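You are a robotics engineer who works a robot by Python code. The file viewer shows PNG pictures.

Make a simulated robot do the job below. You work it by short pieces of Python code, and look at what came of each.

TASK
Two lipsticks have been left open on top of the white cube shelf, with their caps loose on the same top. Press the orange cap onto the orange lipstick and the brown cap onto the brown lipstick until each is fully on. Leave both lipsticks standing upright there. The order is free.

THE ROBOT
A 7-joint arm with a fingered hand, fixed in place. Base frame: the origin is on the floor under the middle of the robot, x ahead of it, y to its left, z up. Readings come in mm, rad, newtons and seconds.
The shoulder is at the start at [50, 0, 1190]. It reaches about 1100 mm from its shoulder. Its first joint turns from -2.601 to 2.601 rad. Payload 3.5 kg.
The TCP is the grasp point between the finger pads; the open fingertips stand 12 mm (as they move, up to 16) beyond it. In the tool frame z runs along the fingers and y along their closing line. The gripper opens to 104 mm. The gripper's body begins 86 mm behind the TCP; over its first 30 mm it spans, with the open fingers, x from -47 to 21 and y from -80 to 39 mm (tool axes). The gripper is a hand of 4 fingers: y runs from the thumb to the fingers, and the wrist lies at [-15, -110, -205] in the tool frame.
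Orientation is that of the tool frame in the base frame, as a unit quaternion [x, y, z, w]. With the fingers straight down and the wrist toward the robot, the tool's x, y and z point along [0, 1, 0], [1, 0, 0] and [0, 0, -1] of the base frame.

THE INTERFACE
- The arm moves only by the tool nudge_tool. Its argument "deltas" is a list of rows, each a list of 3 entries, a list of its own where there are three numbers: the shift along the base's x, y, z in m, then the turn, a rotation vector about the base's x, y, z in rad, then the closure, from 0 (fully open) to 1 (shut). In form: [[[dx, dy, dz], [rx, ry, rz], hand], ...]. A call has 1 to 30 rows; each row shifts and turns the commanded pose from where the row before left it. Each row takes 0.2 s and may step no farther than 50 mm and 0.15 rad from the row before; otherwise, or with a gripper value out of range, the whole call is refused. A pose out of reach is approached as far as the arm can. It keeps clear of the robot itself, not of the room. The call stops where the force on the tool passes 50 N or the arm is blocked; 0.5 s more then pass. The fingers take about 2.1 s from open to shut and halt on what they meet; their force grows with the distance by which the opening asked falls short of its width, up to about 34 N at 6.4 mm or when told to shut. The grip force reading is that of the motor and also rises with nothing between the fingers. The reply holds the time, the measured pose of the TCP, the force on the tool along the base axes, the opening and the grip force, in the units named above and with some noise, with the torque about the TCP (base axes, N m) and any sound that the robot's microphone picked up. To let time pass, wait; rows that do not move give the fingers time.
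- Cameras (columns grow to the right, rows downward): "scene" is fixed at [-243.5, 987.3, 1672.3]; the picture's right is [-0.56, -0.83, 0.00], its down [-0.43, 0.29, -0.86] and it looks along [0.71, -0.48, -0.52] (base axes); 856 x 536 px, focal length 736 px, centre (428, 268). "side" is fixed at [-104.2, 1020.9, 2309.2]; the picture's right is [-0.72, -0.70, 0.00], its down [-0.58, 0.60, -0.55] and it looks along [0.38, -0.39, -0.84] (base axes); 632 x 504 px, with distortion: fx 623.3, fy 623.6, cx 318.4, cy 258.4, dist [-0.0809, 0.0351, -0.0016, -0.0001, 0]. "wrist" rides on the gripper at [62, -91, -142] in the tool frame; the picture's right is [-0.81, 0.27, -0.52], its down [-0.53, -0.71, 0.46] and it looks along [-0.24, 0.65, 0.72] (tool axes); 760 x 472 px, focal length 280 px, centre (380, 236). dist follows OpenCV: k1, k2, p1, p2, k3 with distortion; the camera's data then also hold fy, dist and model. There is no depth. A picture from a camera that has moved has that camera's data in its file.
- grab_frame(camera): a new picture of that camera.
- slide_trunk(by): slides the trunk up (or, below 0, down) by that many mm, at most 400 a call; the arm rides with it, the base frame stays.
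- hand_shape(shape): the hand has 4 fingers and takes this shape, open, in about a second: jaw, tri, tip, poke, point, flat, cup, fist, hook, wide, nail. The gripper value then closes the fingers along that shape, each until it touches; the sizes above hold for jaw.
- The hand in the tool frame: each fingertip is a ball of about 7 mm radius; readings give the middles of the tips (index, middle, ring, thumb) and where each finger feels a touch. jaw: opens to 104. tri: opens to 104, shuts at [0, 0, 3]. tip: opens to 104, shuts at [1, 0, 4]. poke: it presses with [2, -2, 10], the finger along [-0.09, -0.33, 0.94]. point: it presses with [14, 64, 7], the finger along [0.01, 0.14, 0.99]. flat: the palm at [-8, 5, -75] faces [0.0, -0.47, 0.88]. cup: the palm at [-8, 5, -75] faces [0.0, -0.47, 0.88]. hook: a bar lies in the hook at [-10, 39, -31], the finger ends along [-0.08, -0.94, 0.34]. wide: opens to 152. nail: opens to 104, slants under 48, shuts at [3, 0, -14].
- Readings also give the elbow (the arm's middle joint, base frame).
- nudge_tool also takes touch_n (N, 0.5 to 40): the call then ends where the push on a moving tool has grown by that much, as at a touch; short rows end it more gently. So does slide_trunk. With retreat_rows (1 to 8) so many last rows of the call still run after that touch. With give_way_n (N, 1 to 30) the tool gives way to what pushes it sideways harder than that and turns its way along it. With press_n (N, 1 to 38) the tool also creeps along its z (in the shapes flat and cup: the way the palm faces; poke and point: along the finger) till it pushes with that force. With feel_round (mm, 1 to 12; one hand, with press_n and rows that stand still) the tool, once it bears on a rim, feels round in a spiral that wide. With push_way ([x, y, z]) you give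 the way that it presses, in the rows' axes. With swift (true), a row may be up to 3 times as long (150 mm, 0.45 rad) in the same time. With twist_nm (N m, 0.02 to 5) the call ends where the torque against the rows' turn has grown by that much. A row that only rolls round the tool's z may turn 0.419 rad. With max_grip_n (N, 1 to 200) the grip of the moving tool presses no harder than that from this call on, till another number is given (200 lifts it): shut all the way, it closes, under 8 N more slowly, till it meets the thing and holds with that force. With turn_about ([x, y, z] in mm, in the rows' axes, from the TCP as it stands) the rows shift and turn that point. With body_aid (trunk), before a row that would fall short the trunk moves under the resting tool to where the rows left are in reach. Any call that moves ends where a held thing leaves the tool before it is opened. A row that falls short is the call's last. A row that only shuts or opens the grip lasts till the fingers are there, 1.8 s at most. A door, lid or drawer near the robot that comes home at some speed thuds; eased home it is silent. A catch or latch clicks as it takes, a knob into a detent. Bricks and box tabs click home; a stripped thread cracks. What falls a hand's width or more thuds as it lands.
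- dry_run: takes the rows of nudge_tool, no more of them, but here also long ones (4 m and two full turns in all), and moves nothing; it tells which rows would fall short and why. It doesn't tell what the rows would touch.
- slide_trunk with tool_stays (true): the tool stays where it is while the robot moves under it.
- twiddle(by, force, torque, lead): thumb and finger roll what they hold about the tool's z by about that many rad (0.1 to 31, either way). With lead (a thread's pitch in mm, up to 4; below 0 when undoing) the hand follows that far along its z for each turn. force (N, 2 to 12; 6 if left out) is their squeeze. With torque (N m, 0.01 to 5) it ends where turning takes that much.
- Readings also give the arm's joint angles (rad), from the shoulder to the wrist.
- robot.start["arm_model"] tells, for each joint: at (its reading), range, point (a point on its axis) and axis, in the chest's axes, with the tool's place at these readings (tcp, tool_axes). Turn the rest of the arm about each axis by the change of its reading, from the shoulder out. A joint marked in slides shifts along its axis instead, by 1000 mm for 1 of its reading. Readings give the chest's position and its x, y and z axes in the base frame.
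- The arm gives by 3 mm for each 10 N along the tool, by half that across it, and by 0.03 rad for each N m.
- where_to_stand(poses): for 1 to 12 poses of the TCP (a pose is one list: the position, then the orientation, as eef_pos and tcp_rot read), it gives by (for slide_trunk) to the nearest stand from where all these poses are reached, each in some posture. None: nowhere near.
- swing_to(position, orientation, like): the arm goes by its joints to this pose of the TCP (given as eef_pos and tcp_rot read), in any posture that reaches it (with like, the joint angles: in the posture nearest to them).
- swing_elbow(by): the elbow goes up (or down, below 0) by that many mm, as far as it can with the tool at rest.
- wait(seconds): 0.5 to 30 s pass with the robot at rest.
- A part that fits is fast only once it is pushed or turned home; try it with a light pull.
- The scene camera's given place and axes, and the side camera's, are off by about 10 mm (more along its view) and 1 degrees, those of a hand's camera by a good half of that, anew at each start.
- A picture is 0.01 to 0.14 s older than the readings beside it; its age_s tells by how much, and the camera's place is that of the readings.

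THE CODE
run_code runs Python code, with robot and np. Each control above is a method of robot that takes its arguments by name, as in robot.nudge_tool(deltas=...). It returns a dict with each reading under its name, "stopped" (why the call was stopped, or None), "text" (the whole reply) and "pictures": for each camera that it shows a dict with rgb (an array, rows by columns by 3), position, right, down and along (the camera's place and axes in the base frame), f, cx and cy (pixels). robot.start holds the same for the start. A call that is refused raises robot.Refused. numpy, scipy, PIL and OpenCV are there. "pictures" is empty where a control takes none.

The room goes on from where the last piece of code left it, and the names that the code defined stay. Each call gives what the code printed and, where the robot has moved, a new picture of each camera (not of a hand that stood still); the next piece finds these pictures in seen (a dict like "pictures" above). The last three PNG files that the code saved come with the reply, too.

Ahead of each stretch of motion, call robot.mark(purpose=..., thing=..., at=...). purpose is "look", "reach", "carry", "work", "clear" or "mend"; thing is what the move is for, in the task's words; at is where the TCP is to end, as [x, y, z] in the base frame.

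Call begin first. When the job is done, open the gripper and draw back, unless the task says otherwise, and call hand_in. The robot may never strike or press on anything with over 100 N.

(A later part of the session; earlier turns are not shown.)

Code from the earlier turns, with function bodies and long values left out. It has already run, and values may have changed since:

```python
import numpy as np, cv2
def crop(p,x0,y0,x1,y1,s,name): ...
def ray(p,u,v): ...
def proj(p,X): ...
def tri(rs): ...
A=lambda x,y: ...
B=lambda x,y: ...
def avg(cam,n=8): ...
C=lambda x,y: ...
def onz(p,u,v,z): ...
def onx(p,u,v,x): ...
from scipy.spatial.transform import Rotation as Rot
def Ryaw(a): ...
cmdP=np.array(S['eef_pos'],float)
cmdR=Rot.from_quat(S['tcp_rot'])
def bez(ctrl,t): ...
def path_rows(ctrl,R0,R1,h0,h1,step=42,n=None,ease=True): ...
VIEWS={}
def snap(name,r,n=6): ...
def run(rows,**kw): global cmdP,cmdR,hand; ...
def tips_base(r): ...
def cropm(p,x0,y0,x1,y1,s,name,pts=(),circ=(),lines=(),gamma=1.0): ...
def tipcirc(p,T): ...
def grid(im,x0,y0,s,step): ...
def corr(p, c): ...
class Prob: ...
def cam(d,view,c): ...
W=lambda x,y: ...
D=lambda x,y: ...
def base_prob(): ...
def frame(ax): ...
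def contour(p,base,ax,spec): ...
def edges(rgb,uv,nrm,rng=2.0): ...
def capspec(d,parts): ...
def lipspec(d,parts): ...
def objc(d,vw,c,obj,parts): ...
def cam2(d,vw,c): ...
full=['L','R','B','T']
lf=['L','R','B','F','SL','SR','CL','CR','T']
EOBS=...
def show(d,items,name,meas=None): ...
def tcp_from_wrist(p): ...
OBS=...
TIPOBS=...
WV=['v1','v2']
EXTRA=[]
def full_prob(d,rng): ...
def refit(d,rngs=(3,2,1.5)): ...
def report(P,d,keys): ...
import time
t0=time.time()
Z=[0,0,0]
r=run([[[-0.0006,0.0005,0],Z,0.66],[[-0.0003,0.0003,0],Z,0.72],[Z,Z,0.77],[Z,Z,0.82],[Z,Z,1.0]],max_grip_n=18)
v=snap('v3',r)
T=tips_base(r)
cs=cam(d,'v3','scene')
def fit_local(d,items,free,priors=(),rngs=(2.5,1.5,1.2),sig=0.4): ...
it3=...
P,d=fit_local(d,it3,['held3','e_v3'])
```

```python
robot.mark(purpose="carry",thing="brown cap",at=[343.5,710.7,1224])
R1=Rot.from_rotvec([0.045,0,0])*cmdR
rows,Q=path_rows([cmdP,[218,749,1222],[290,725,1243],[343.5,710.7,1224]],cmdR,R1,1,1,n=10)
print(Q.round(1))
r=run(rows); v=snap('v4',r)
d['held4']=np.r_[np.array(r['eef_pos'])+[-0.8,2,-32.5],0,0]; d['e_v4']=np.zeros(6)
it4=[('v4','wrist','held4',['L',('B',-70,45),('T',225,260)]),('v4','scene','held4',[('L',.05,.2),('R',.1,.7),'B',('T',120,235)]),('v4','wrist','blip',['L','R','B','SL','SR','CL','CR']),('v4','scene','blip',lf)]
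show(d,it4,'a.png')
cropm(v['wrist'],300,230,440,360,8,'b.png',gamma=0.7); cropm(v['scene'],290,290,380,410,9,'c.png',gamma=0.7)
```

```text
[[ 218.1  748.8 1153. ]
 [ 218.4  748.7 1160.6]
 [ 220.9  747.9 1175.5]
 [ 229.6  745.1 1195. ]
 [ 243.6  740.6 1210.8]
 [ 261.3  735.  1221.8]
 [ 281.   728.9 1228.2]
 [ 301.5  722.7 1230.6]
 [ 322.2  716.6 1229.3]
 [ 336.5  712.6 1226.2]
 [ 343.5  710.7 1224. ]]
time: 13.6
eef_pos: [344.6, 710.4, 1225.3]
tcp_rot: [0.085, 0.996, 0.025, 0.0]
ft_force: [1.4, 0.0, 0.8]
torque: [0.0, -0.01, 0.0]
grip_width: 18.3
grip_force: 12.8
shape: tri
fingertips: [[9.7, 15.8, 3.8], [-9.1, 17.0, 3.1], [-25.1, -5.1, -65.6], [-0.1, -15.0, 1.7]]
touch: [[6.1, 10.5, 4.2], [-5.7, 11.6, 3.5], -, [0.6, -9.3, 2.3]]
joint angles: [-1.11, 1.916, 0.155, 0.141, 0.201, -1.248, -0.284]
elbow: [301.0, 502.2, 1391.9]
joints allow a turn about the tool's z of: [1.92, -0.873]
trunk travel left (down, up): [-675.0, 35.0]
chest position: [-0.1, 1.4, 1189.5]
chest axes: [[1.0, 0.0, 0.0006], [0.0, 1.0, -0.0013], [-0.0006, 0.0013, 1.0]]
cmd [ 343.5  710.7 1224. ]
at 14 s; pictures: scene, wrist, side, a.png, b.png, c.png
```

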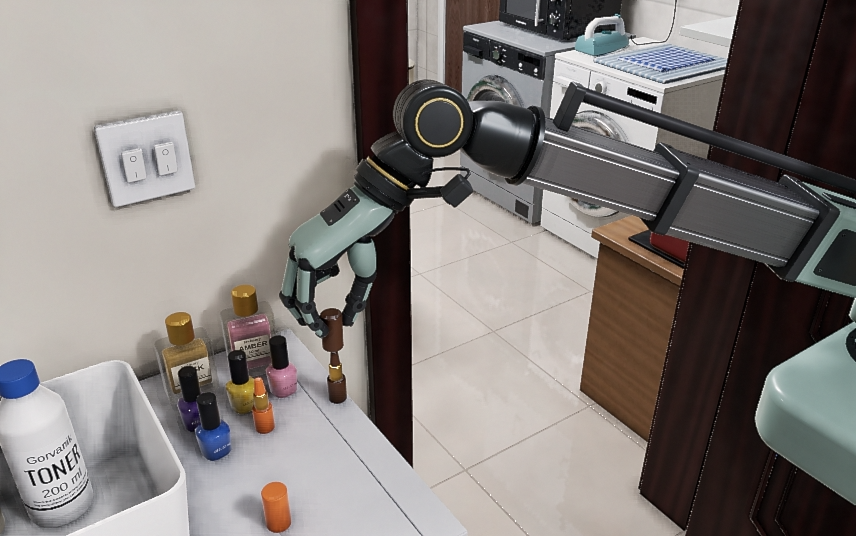

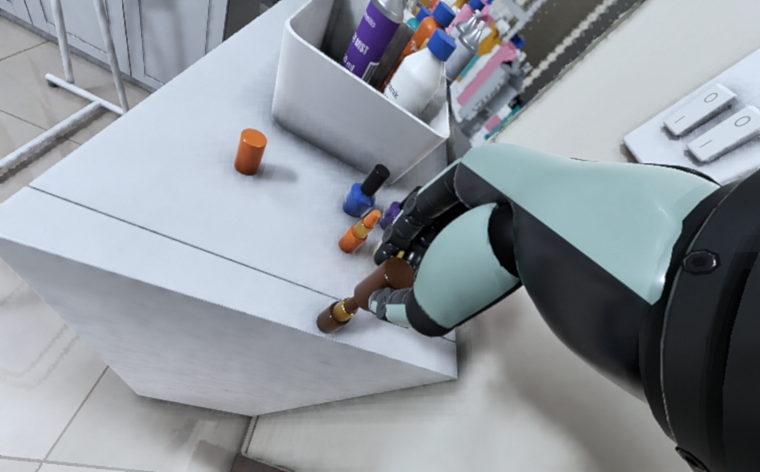

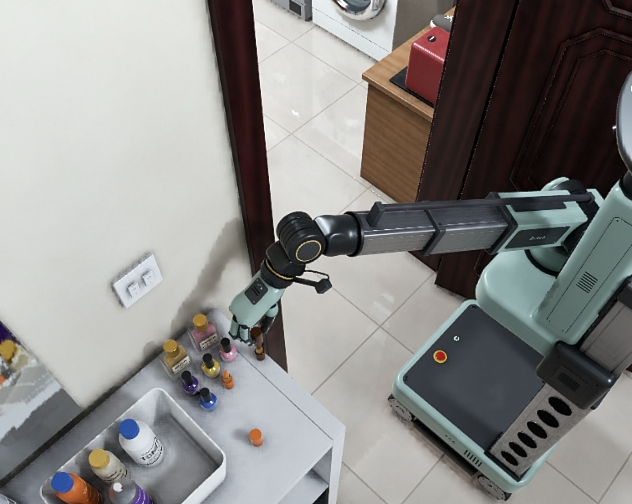

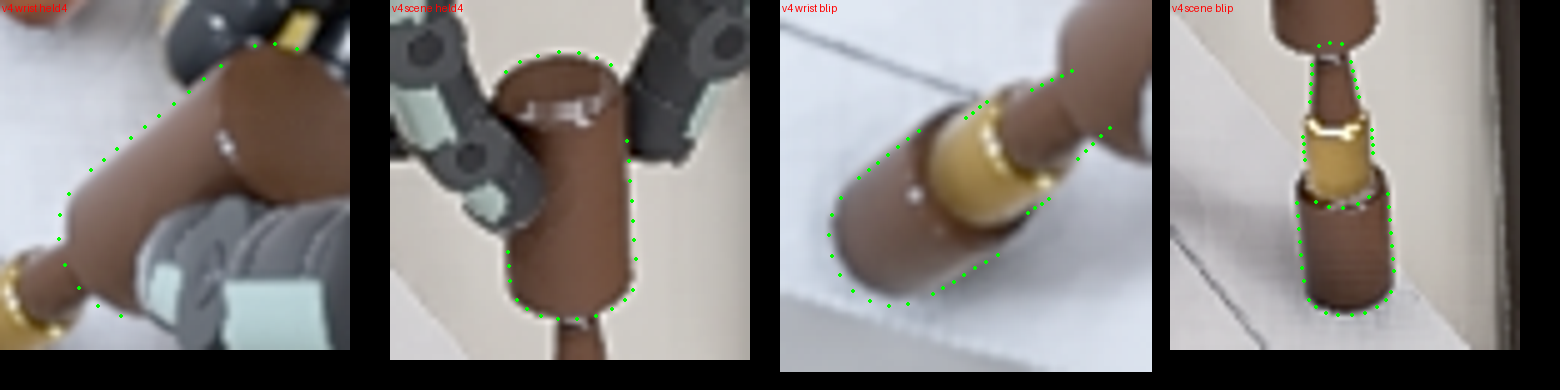

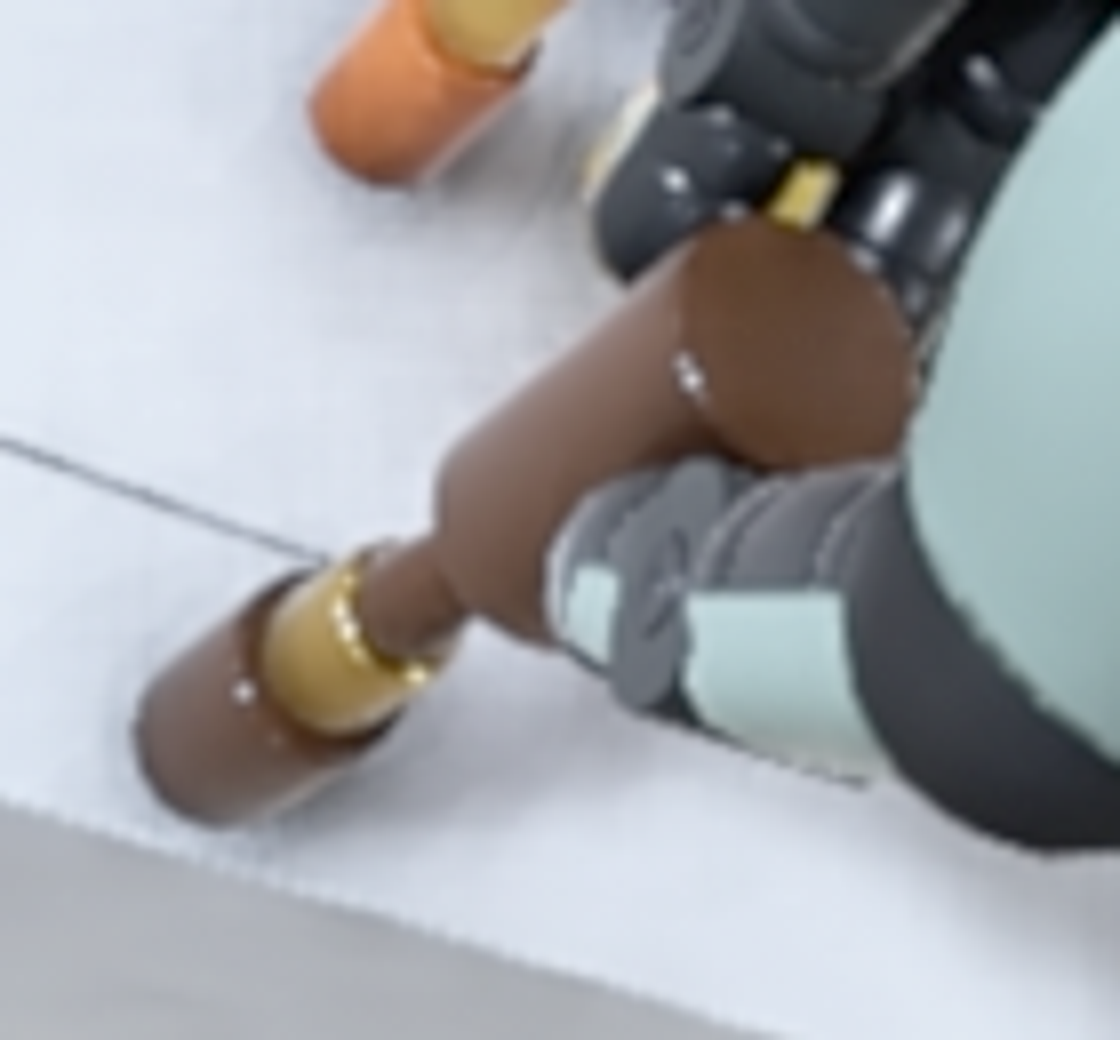

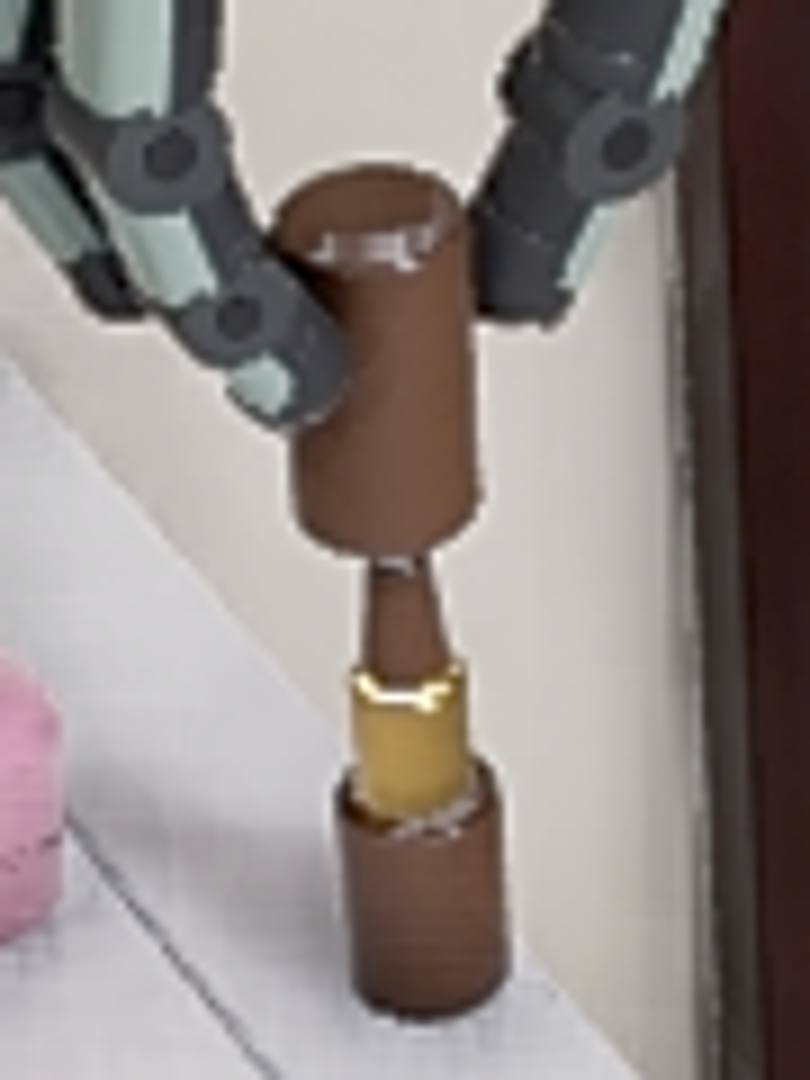

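```python
WV=['v1','v2','v4']
EOBS+=[('v4','wrist','held4',[('L',.05,.75),('B',-75,-40),('B',10,45),('T',225,260)]),('v4','scene','held4',[('L',.05,.25),('R',.05,.62),('B',-70,-25),('B',25,70),('T',125,235)]),
('v4','wrist','blip',['L','R','B','F','SL','SR']),('v4','wrist','ocap',full),('v4','wrist','olip',['L','R','B','F','SL','SR','CL','CR'])]
P,d=refit(d,(2.5,1.3))
report(P,d,['c_scene','c_wrist','b_scene','b_wrist','e_v1','e_v2','e_v4','zt','capRH','lipdim','bcap','ocap','blip','olip','held4'])
show(d,EOBS[-5:],'a.png',P.meas[-5:])
print('offset',d['held4'][:2]-d['blip'],tcp_from_wrist(VIEWS['v4']['wrist'])[0])
```

```text
c_scene [ 0.6369 -1.1362  4.1957  0.0039 -0.0024 -0.0041] [1.633 1.623 2.146 0.002 0.002 0.002]
c_wrist [-3.6602  3.6296  1.1319 -0.0022 -0.0144 -0.0016] [0.529 0.588 0.799 0.002 0.002 0.002]
b_scene [-0.13] [0.1]
b_wrist [-0.26] [0.12]
e_v1 [-0.1405  0.3892  0.3644 -0.0003 -0.0006  0.    ] [0.334 0.394 0.401 0.002 0.002 0.002]
e_v2 [ 0.4399  0.2606 -0.0222  0.0007  0.0004 -0.0009] [0.364 0.359 0.366 0.002 0.002 0.001]
e_v4 [-0.0239 -0.5685 -0.0813 -0.0003  0.0004  0.0011] [0.38  0.41  0.385 0.002 0.002 0.002]
zt [1120.38] [0.75]
capRH [11.13 42.95] [0.1  0.23]
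lipdim [ 9.93 30.05  7.45 46.01  5.98  3.99 65.62] [0.11 0.27 0.12 1.   0.29 0.21 0.56]
bcap [219.16 749.46] [0.54 0.47]
ocap [219.11 839.4 ] [0.61 0.61]
blip [342.83 712.74] [0.65 0.45]
olip [343.71 799.51] [0.68 0.57]
held4 [ 345.0564  712.4327 1191.979    -0.0296    0.0042] [0.669 0.478 0.691 0.012 0.011]
res biaswrist [-1.3]
res tip v2 wrist 0 [0.5 1.5]
res v0 scene olip [ 0.7  0.1  0.8  0.5 -2.3 -2.3 -2.3  0.1  0.1  0.1  0.3  0.   0.4  0.5 -0.3 -0.   0.   0.4  0.3  0.2  0.3  0.3  0.2  0.9 -3.1  2.  -1.6 -0.9  1.5  0.1 -0.3
 -0.6 -1.2 -1.8 -0.9 -1.  -0.8]
res v2 wrist bcap [-1.  -0.8 -0.6 -0.4 -0.2 -0.2 -0.2  0.   0.1 -0.5 -2.  -2.2 -2.3 -2.3 -2.3 -2.3 -2.4  1.7  1.5  1.  -1.2 -0.8 -0.8 -0.2  0.2  0.1  0.1 -0.2  0.6 -0.4  0.3
  0.4 -0.8  0.2 -0.4]
offset [ 2.226734 -0.310156] [ 342.80353141  709.74197836 1225.33218912]
at 14 s; pictures: a.png
```

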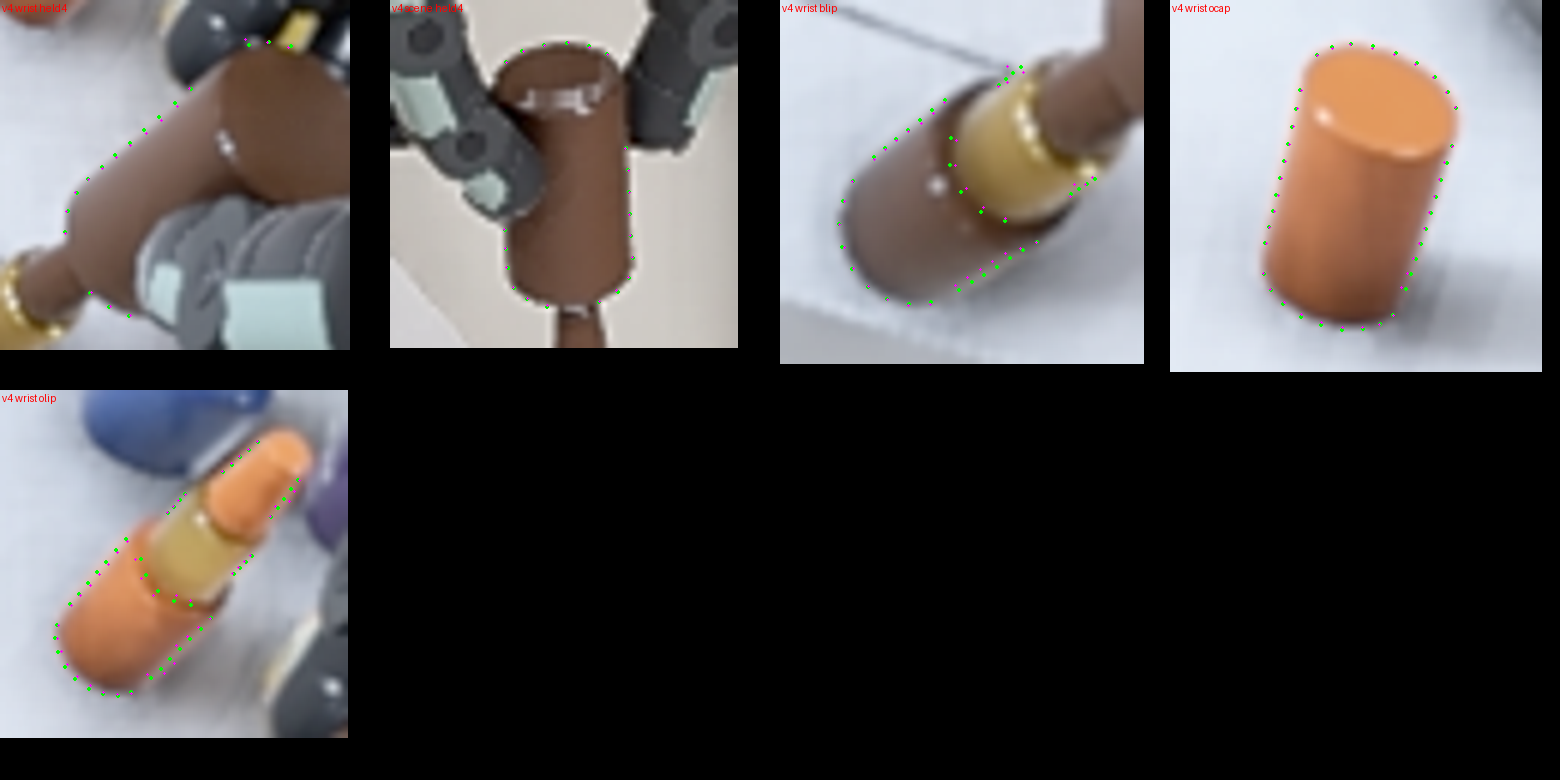

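```python
robot.mark(purpose="carry",thing="brown cap",at=[341.9,710.9,1208])
r=run([[[-0.0011,0.0002,-0.002],[0,0.010,0],1],[[-0.0005,0.0001,-0.004],[0,0.005,0],1],[[0,0,-0.005],Z,1],[[0,0,-0.005],Z,1]],touch_n=2.5)
v=snap('v5',r,8)
def held_items(vw,h,lip):
    return [(vw,'wrist',h,[('L',.05,.75),('B',-75,-50),('B',25,45),('T',225,260)]),(vw,'scene',h,[('L',.05,.25),('R',.05,.62),('B',-70,-35),('B',35,70),('T',125,235)]),
    (vw,'wrist',lip,['L','R','B']),(vw,'wrist','ocap',full),(vw,'wrist','olip',['L','R','B'])]
d['held5']=d['held4']+[-2,0.3,-16,0.015,0]; d['e_v5']=d['e_v4'].copy()
it=held_items('v5','held5','blip')
P,d=fit_local(d,it,['held5','e_v5']); report(P,d,['held5','e_v5']); print('offset',d['held5'][:2]-d['blip'])
show(d,it,'a.png',P.meas)
cropm(v['wrist'],300,230,440,360,8,'b.png',gamma=0.7); cropm(v['scene'],290,300,380,410,9,'c.png',gamma=0.7)
```

```text
time: 14.9
eef_pos: [342.8, 711.8, 1209.4]
tcp_rot: [0.086, 0.996, 0.023, -0.006]
ft_force: [-0.3, 0.5, -0.9]
torque: [0.0, 0.02, 0.01]
grip_width: 18.2
grip_force: 12.8
shape: tri
fingertips: [[9.7, 15.8, 3.8], [-9.1, 17.0, 3.1], [-24.9, -4.4, -65.7], [-0.1, -15.0, 1.7]]
touch: [[6.0, 10.7, 4.1], [-6.0, 11.8, 2.7], -, [0.9, -9.3, 2.2]]
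joint angles: [-1.11, 1.895, 0.152, 0.14, 0.208, -1.234, -0.284]
elbow: [298.2, 503.5, 1377.8]
joints allow a turn about the tool's z of: [1.92, -0.873]
trunk travel left (down, up): [-675.0, 35.0]
chest position: [-0.1, 1.5, 1189.5]
chest axes: [[1.0, 0.0, 0.0007], [0.0, 1.0, -0.0013], [-0.0007, 0.0013, 1.0]]
cmd [ 341.9  711.  1208. ]
held5 [ 342.6057  712.3486 1175.9197   -0.0188    0.0057] [0.204 0.153 0.234 0.01  0.008]
e_v5 [-0.5527 -0.5144 -0.2408 -0.0034  0.0017  0.0006] [0.246 0.177 0.362 0.002 0.002 0.001]
offset [-0.22397725 -0.3942726 ]
at 15 s; pictures: scene, wrist, side, a.png, b.png, c.png
```

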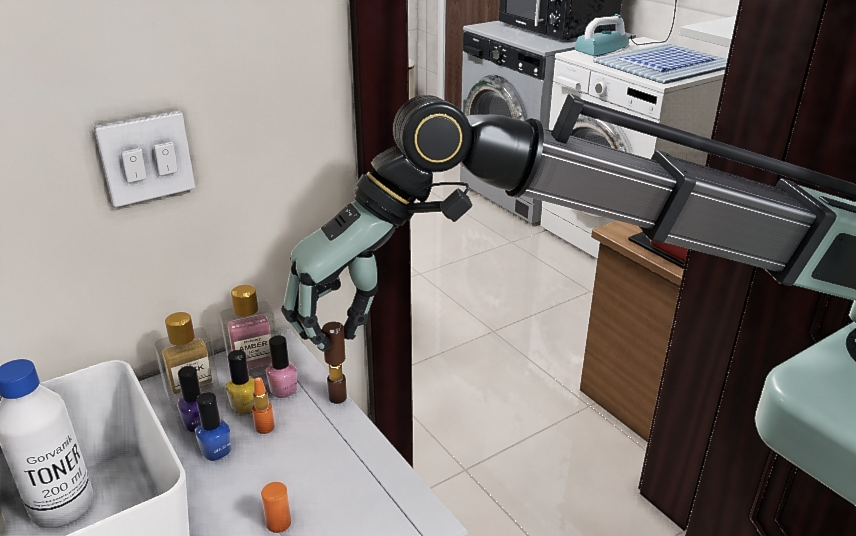

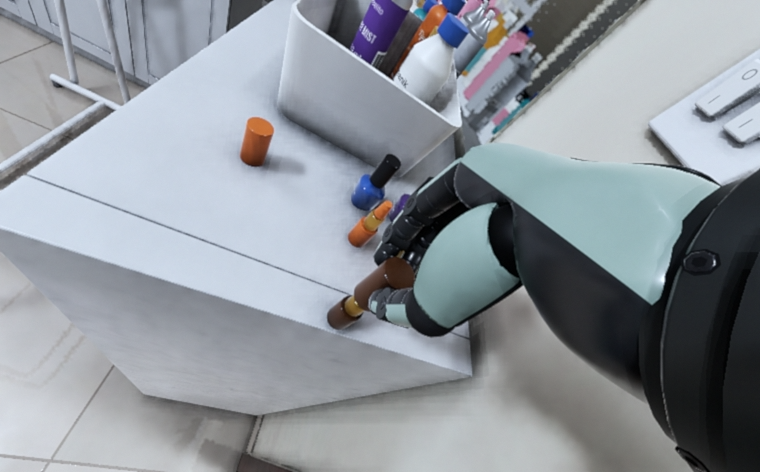

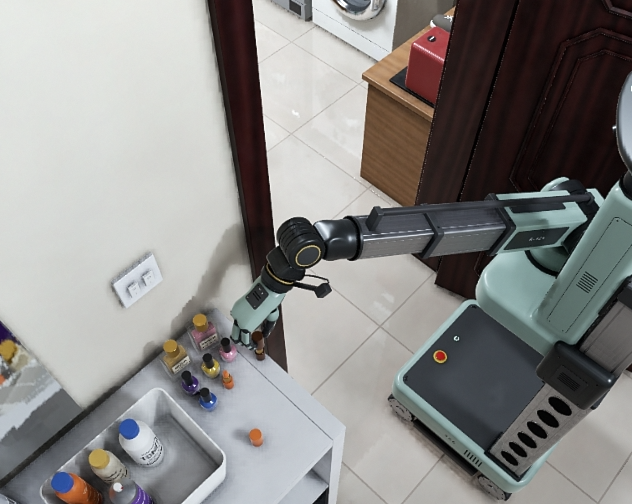

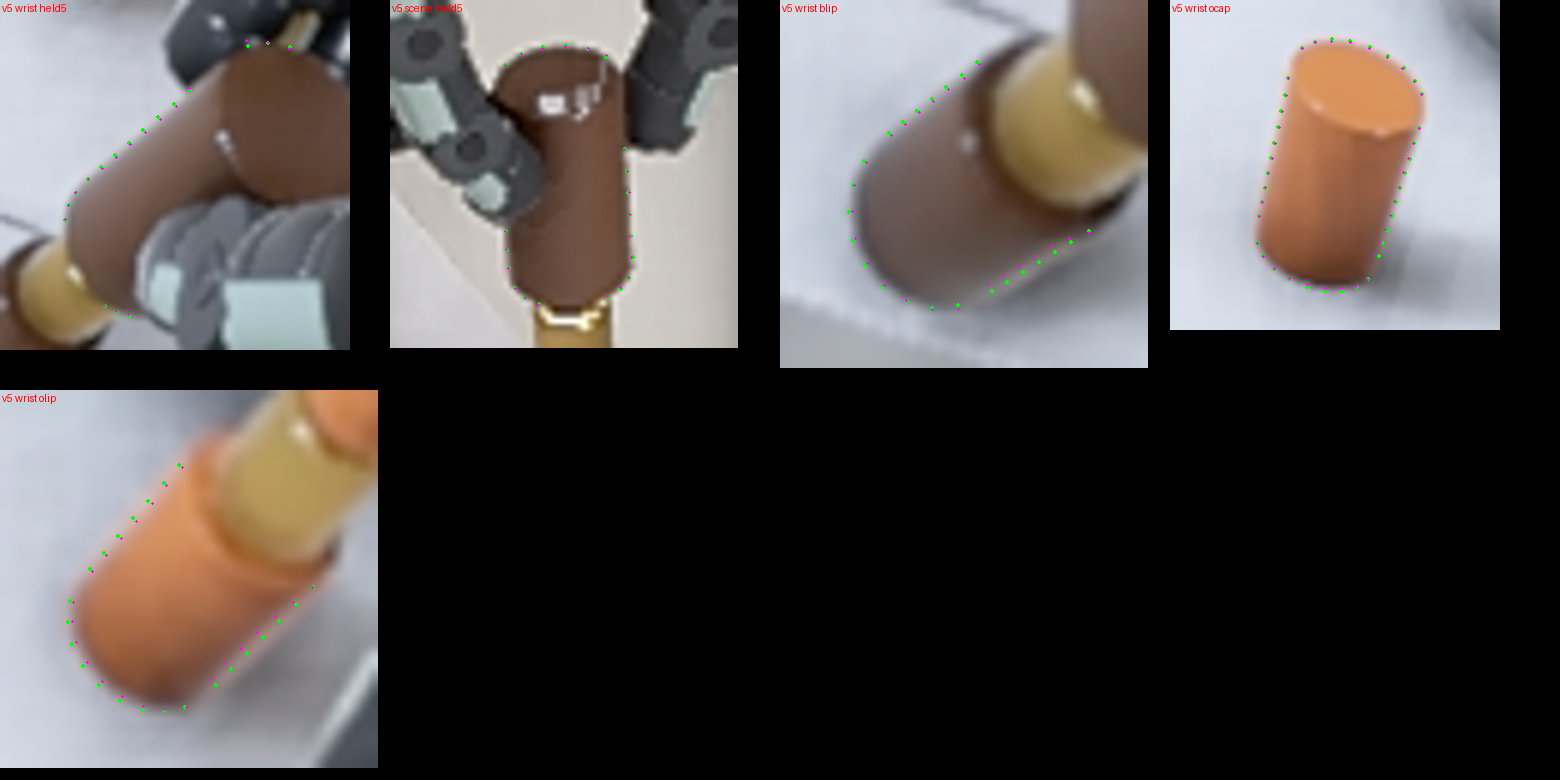

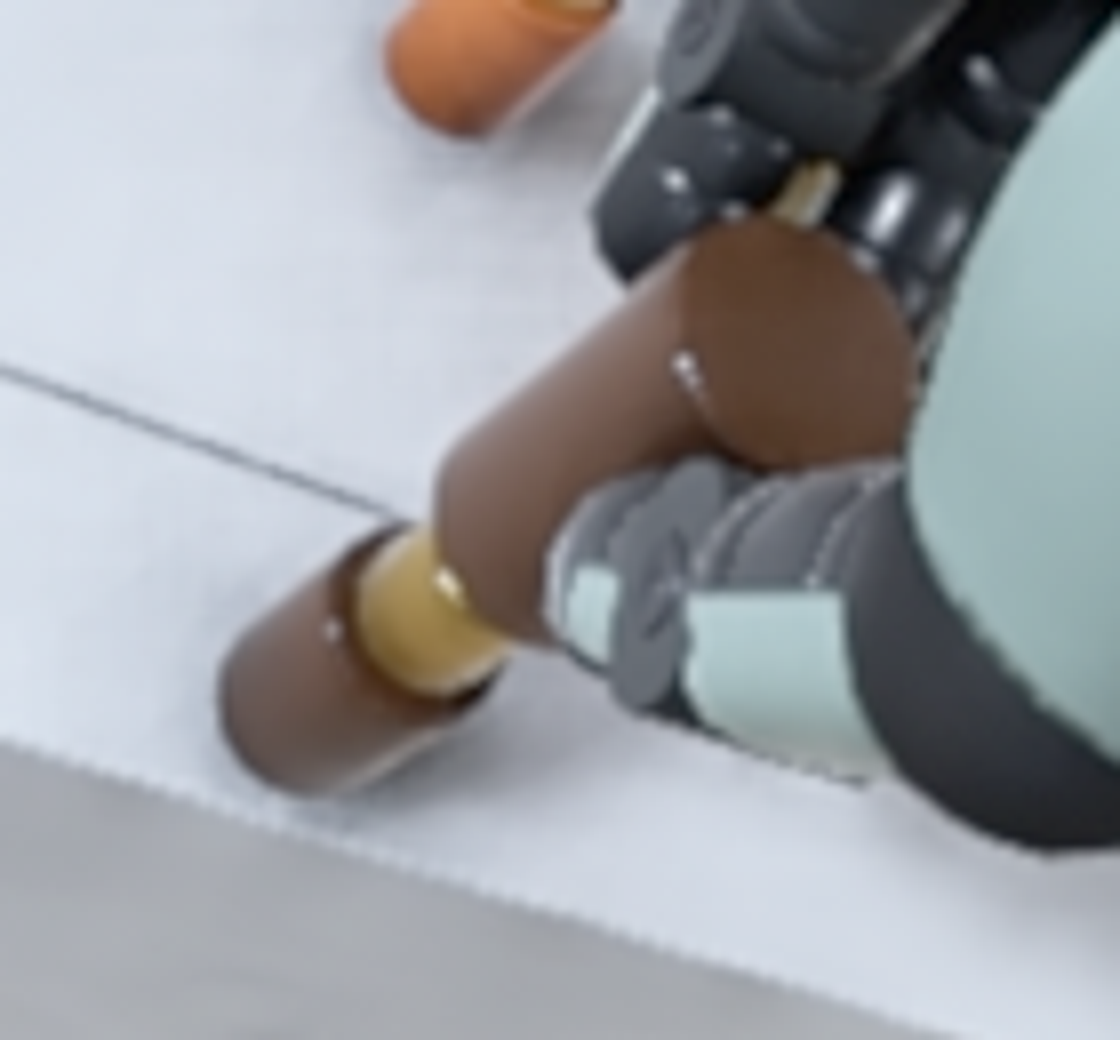

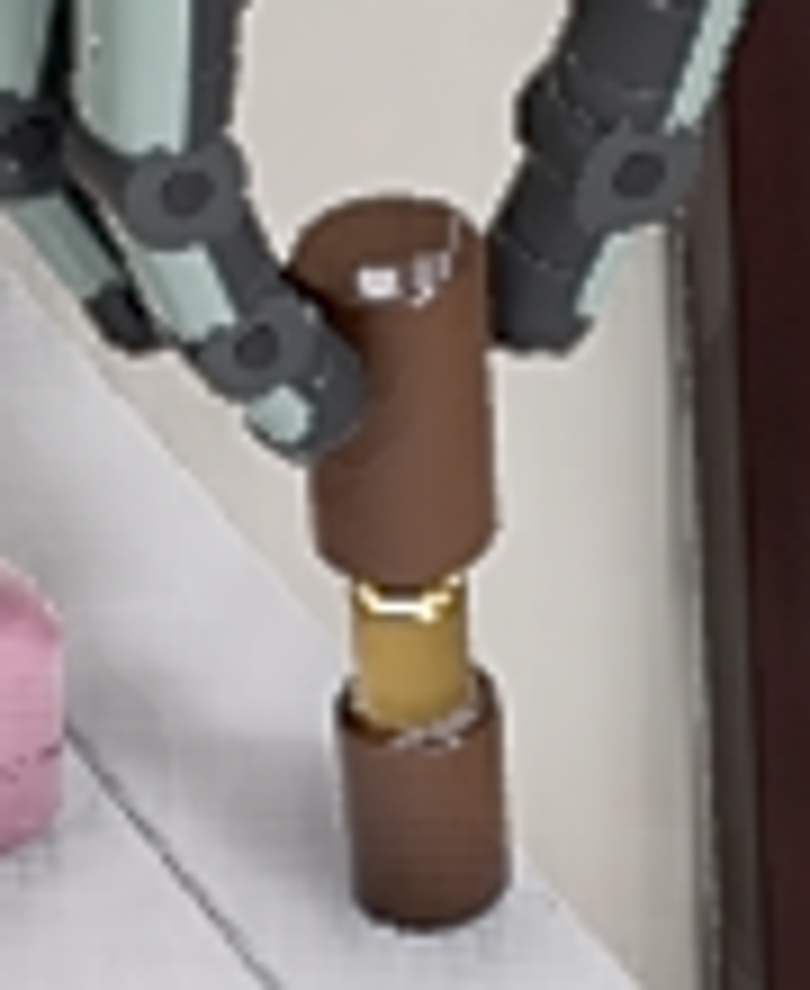

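```python
robot.mark(purpose="work",thing="brown cap onto the brown lipstick",at=[342.3,711.3,1182])
rows=[[[0.0002,0.00015,-0.003],Z,1]]*2+[[[0,0,-0.002],Z,1]]*12
r=run(rows,touch_n=3)
v=snap('v6',r,8)
cropm(v['wrist'],300,230,440,360,8,'b.png',gamma=0.7); cropm(v['scene'],290,300,380,410,9,'c.png',gamma=0.7)
```

```text
time: 18.4
eef_pos: [344.8, 711.2, 1183.9]
tcp_rot: [0.086, 0.996, 0.023, -0.006]
ft_force: [0.0, 0.2, 1.6]
torque: [-0.02, 0.0, 0.0]
grip_width: 18.6
grip_force: 16.4
shape: tri
fingertips: [[9.7, 14.8, 3.0], [-9.1, 17.0, 3.1], [-24.9, -4.4, -65.7], [-0.4, -13.5, 1.9]]
touch: [[6.3, 11.9, 3.5], [-6.1, 11.6, 2.4], -, [0.2, -8.8, 1.9]]
joint angles: [-1.108, 1.859, 0.148, 0.136, 0.211, -1.199, -0.295]
elbow: [300.6, 504.9, 1356.5]
joints allow a turn about the tool's z of: [2.094, -0.873]
trunk travel left (down, up): [-675.0, 35.0]
chest position: [-0.2, 1.4, 1189.4]
chest axes: [[1.0, 0.0, 0.0007], [0.0, 1.0, -0.0012], [-0.0007, 0.0012, 1.0]]
stopped in row 14: the force on the tool changed by as much as was asked; the commanded pose now lies on the row's line, as far along as the tool got
cmd [ 342.3  711.3 1178. ]
at 18 s; pictures: scene, wrist, side, b.png, c.png
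```

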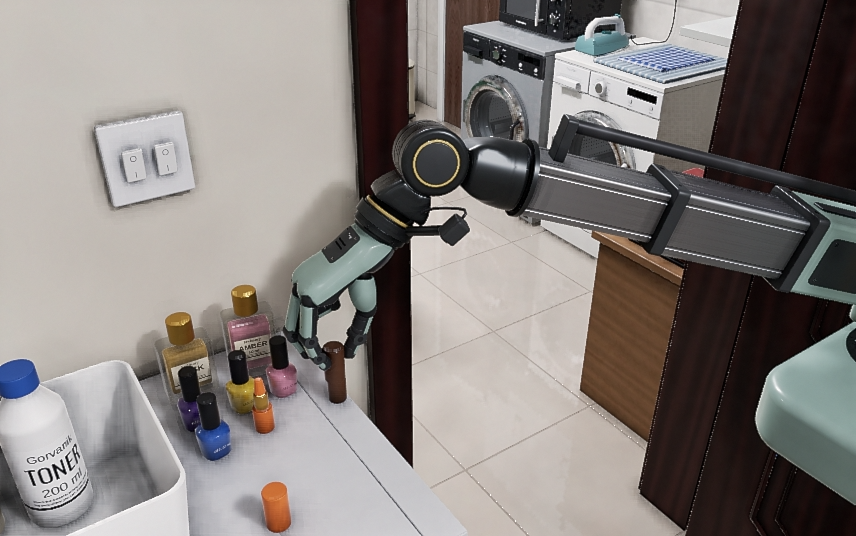

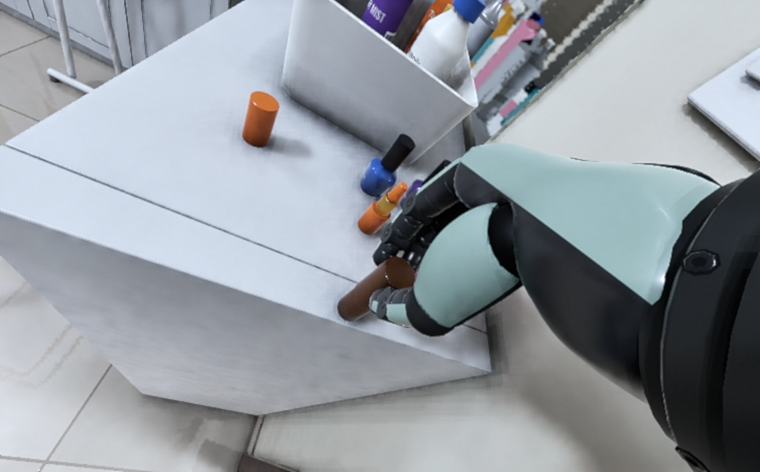

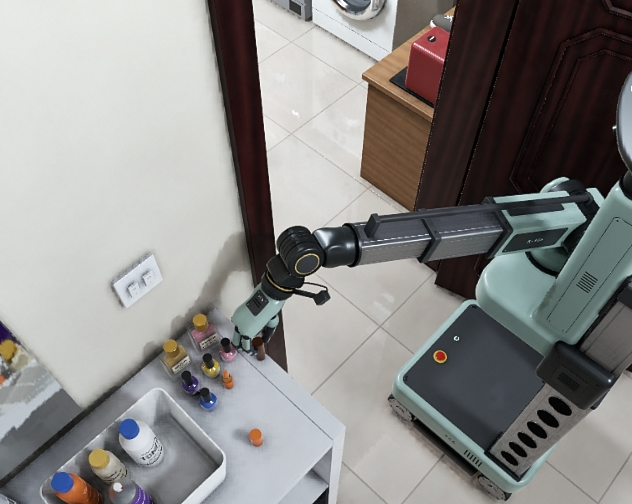

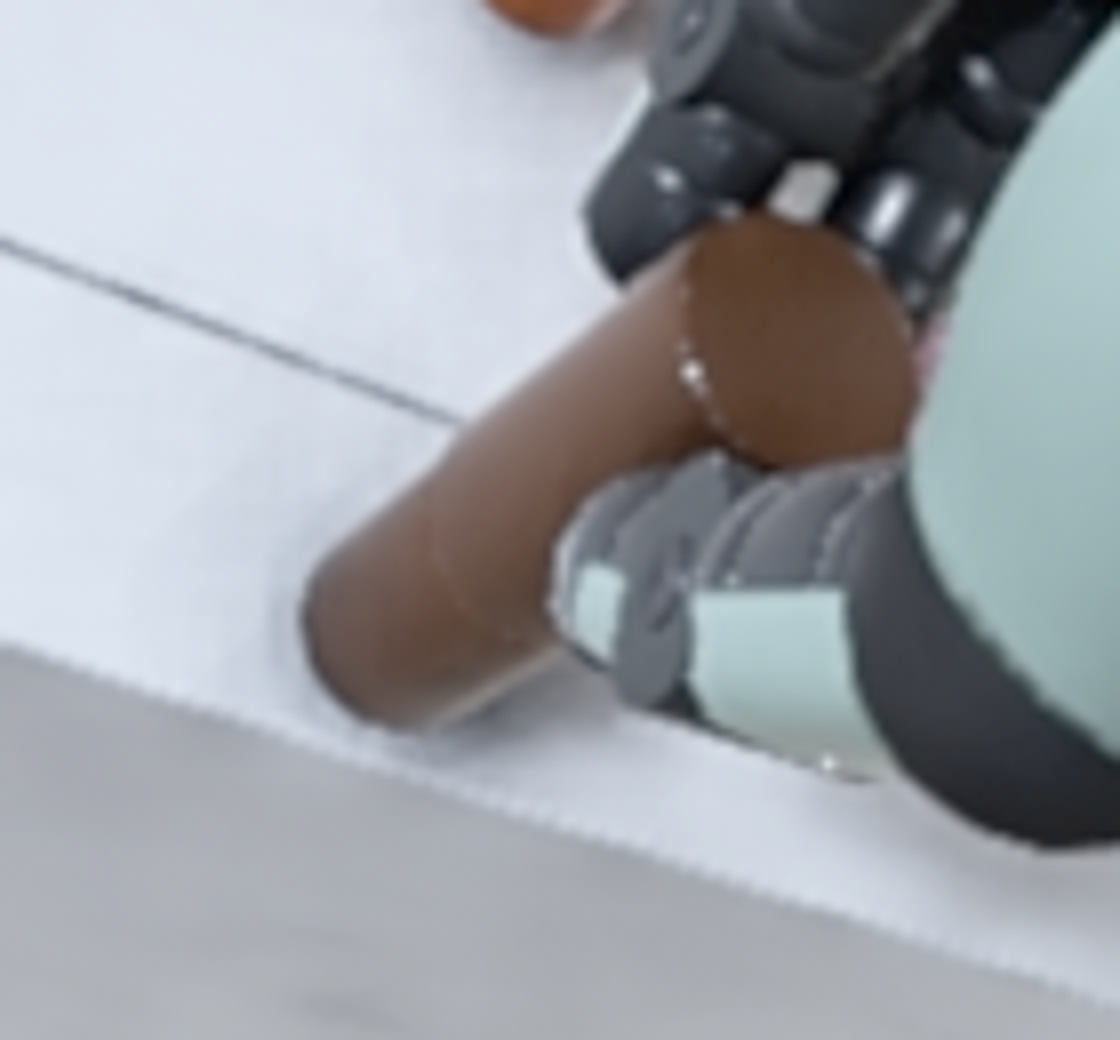

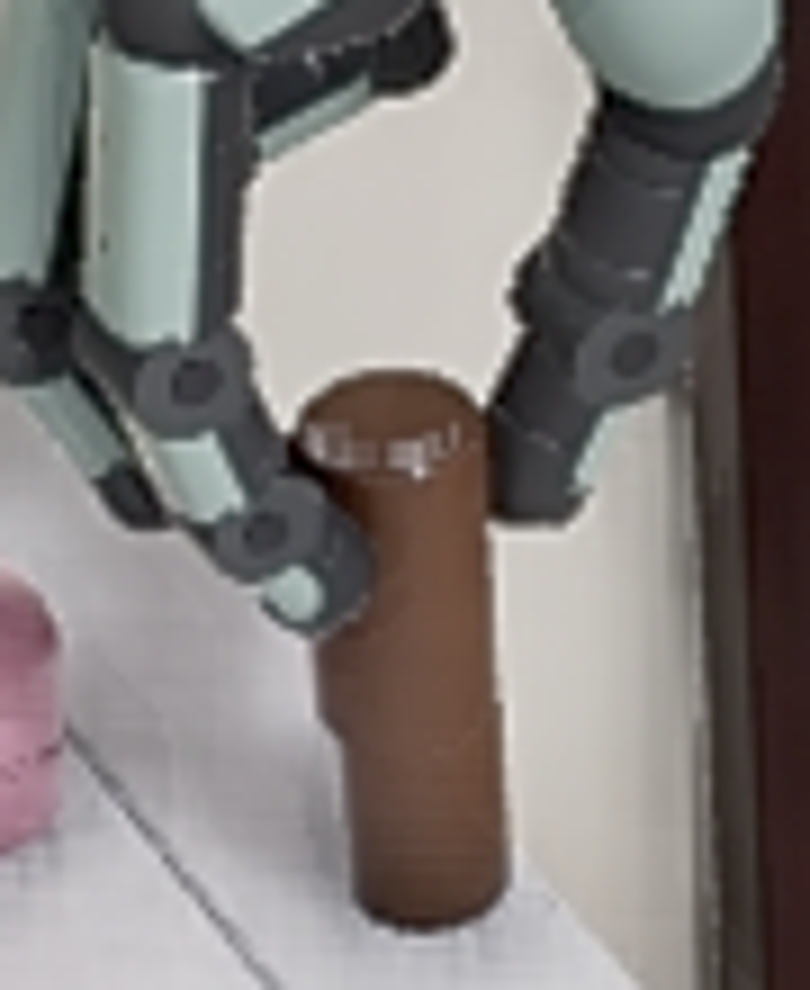

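```python
d['held6']=np.r_[343.8,713.2,1150.4,-0.015,0]; d['e_v6']=d['e_v5'].copy(); d['blip6']=d['blip'].copy()
it=[('v6','wrist','held6',[('L',.05,.75),('T',225,260),('T',110,135)]),('v6','scene','held6',[('L',.05,.25),('R',.05,.62),('T',125,235)]),
    ('v6','wrist','blip6',[('L',.1,.8),('R',.1,.7),'B']),('v6','scene','blip6',[('L',.1,.7),('R',.1,.7),'B']),('v6','wrist','ocap',full),('v6','wrist','olip',['L','R','B'])]
P,d=fit_local(d,it,['held6','e_v6','blip6']); report(P,d,['held6','e_v6','blip6']); print('offset',d['held6'][:2]-d['blip6'],d['blip6']-d['blip'])
show(d,it,'a.png',P.meas)
cropm(v['scene'],315,335,360,410,16,'c.png',gamma=0.6)
for k in('v4','v5','v6'): print(tcp_from_wrist(VIEWS[k]['wrist'])[0].round(1))
```

```text
held6 [ 343.6553  713.47   1150.4032   -0.0155    0.0018] [0.256 0.226 0.299 0.01  0.012]
e_v6 [-0.2217 -0.9114 -1.5351  0.0018  0.0013 -0.0001] [0.263 0.2   0.368 0.002 0.002 0.002]
blip6 [342.34 712.74] [0.16 0.12]
res v6 wrist held6 [-0.6 -0.4 -0.   0.4  0.7  1.   1.4 -1.9  2.2 -3.  -1.8 -1.4 -1.3  0.1]
res v6 wrist olip [ 0.2 -0.3 -0.2  0.1  0.   0.2  0.8 -2.8 -2.7 -2.8  1.9  1.6  0.9 -0.4 -0.3  0.1  0.1  0.4  0.5  0.6  0.3  0.1 -0.7]
offset [1.31495822 0.72503711] [-0.48935206  0.00206057]
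[ 342.8  709.7 1225.3]
[ 341.5  710.  1209.3]
[ 342.3  711.1 1183.5]
at 18 s; pictures: a.png, c.png
```

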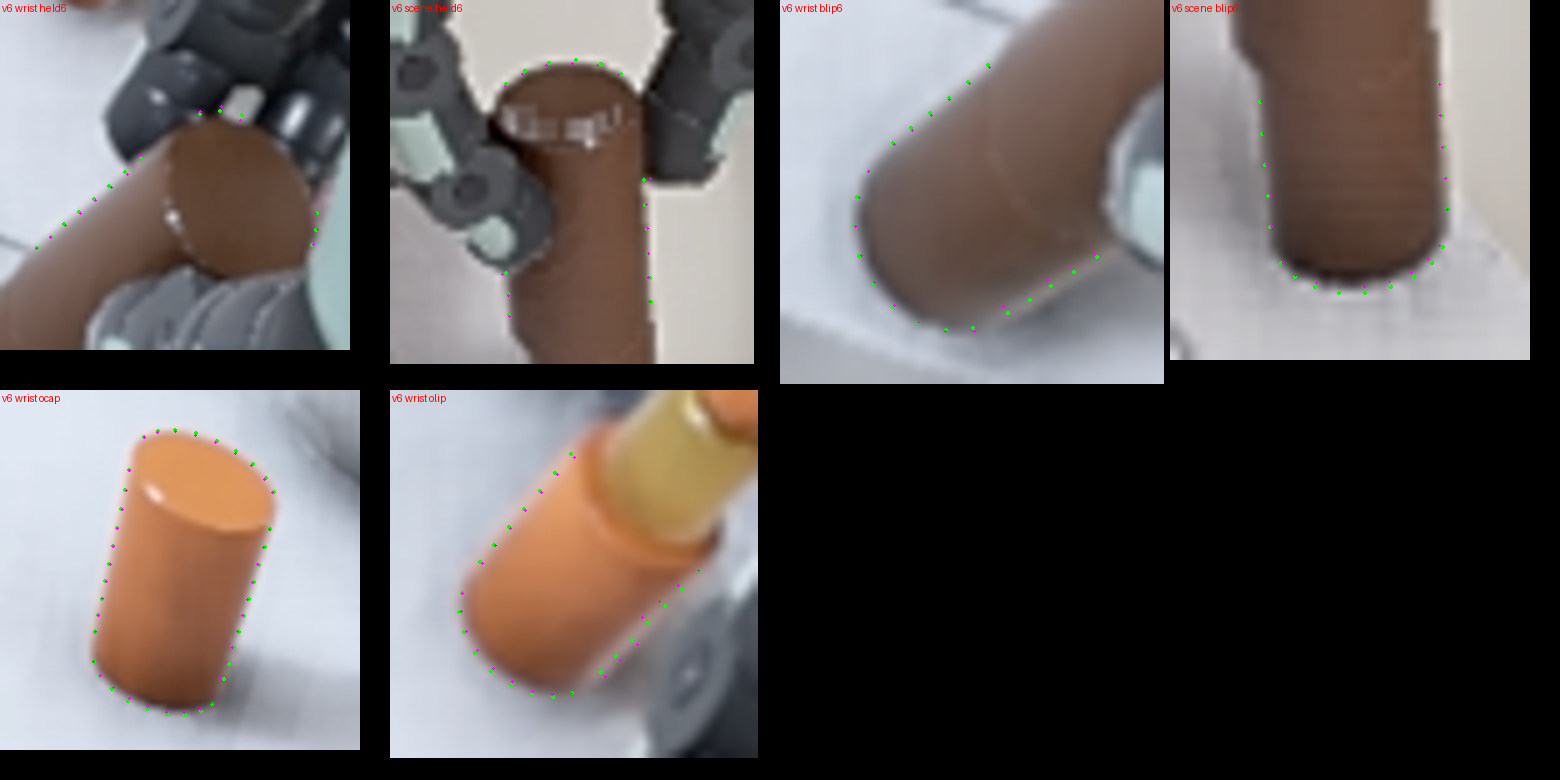

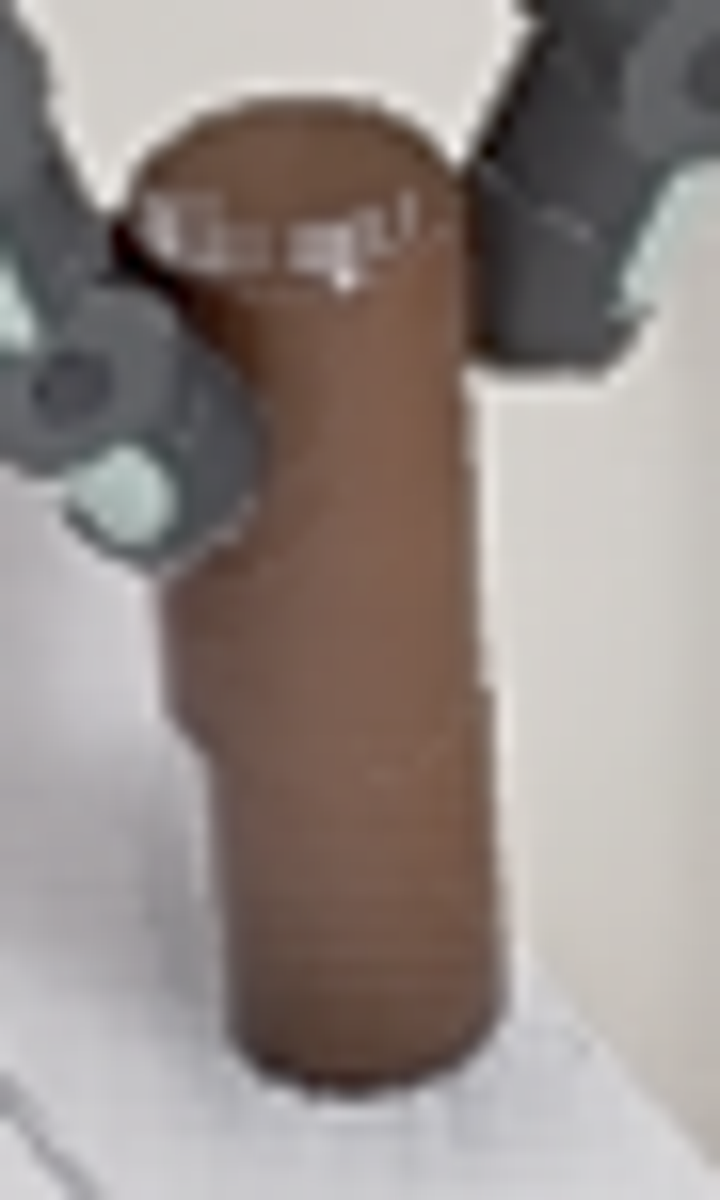

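```python
cmdP[2]=1182.6
robot.mark(purpose="work",thing="brown cap onto the brown lipstick",at=[341.2,710.4,1183.8])
r=run([[[-0.0003,-0.0002,0.0012],Z,1],[[-0.0008,-0.0007,0],Z,1]])
v=snap('v7',r,8)
def items_on(vw,h,lip): return [(vw,'wrist',h,[('L',.05,.75),('T',225,260)]),(vw,'scene',h,[('L',.05,.25),('R',.05,.62),('T',125,235)]),
    (vw,'wrist',lip,[('L',.1,.8),('R',.1,.7),'B']),(vw,'scene',lip,[('L',.1,.7),('R',.1,.7),'B']),(vw,'wrist','ocap',full),(vw,'wrist','olip',['L','B'])]
d['held7']=d['held6']+[-1,-.8,1,0,0]; d['e_v7']=d['e_v6'].copy(); d['blip7']=d['blip'].copy()
it=items_on('v7','held7','blip7')
P,d=fit_local(d,it,['held7','e_v7','blip7']); report(P,d,['held7','e_v7','blip7']); print('offset',d['held7'][:2]-d['blip7'],d['blip7']-d['blip'])
cropm(v['scene'],315,335,360,410,16,'c.png',gamma=0.6); cropm(v['wrist'],325,250,425,335,12,'b.png',gamma=0.7)
```

```text
time: 19.3
eef_pos: [343.0, 709.0, 1184.3]
tcp_rot: [0.086, 0.996, 0.023, -0.006]
ft_force: [1.4, -0.4, 0.1]
torque: [0.01, 0.0, 0.01]
grip_width: 18.5
grip_force: 16.7
shape: tri
fingertips: [[9.7, 14.8, 3.0], [-9.1, 17.0, 3.1], [-24.9, -4.4, -65.7], [-0.4, -13.5, 1.9]]
touch: [[6.8, 10.8, 2.5], [-5.9, 11.9, 3.3], -, [1.2, -8.5, 1.3]]
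joint angles: [-1.108, 1.859, 0.148, 0.136, 0.211, -1.199, -0.295]
elbow: [297.7, 503.1, 1353.7]
joints allow a turn about the tool's z of: [2.094, -0.873]
trunk travel left (down, up): [-675.0, 35.0]
chest position: [-0.1, 1.5, 1189.4]
chest axes: [[1.0, 0.0, 0.0007], [0.0, 1.0, -0.0013], [-0.0007, 0.0013, 1.0]]
cmd [ 341.2  710.4 1183.8]
held7 [ 343.3199  711.4371 1150.8186   -0.021     0.0134] [0.28  0.232 0.282 0.012 0.011]
e_v7 [-0.3154  0.7026 -0.6762 -0.0005  0.0006 -0.0002] [0.258 0.212 0.36  0.002 0.002 0.001]
blip7 [342.56 712.6 ] [0.16 0.12]
offset [ 0.75711765 -1.16668706] [-0.26690093 -0.13911945]
at 19 s; pictures: scene, wrist, side, c.png, b.png
```

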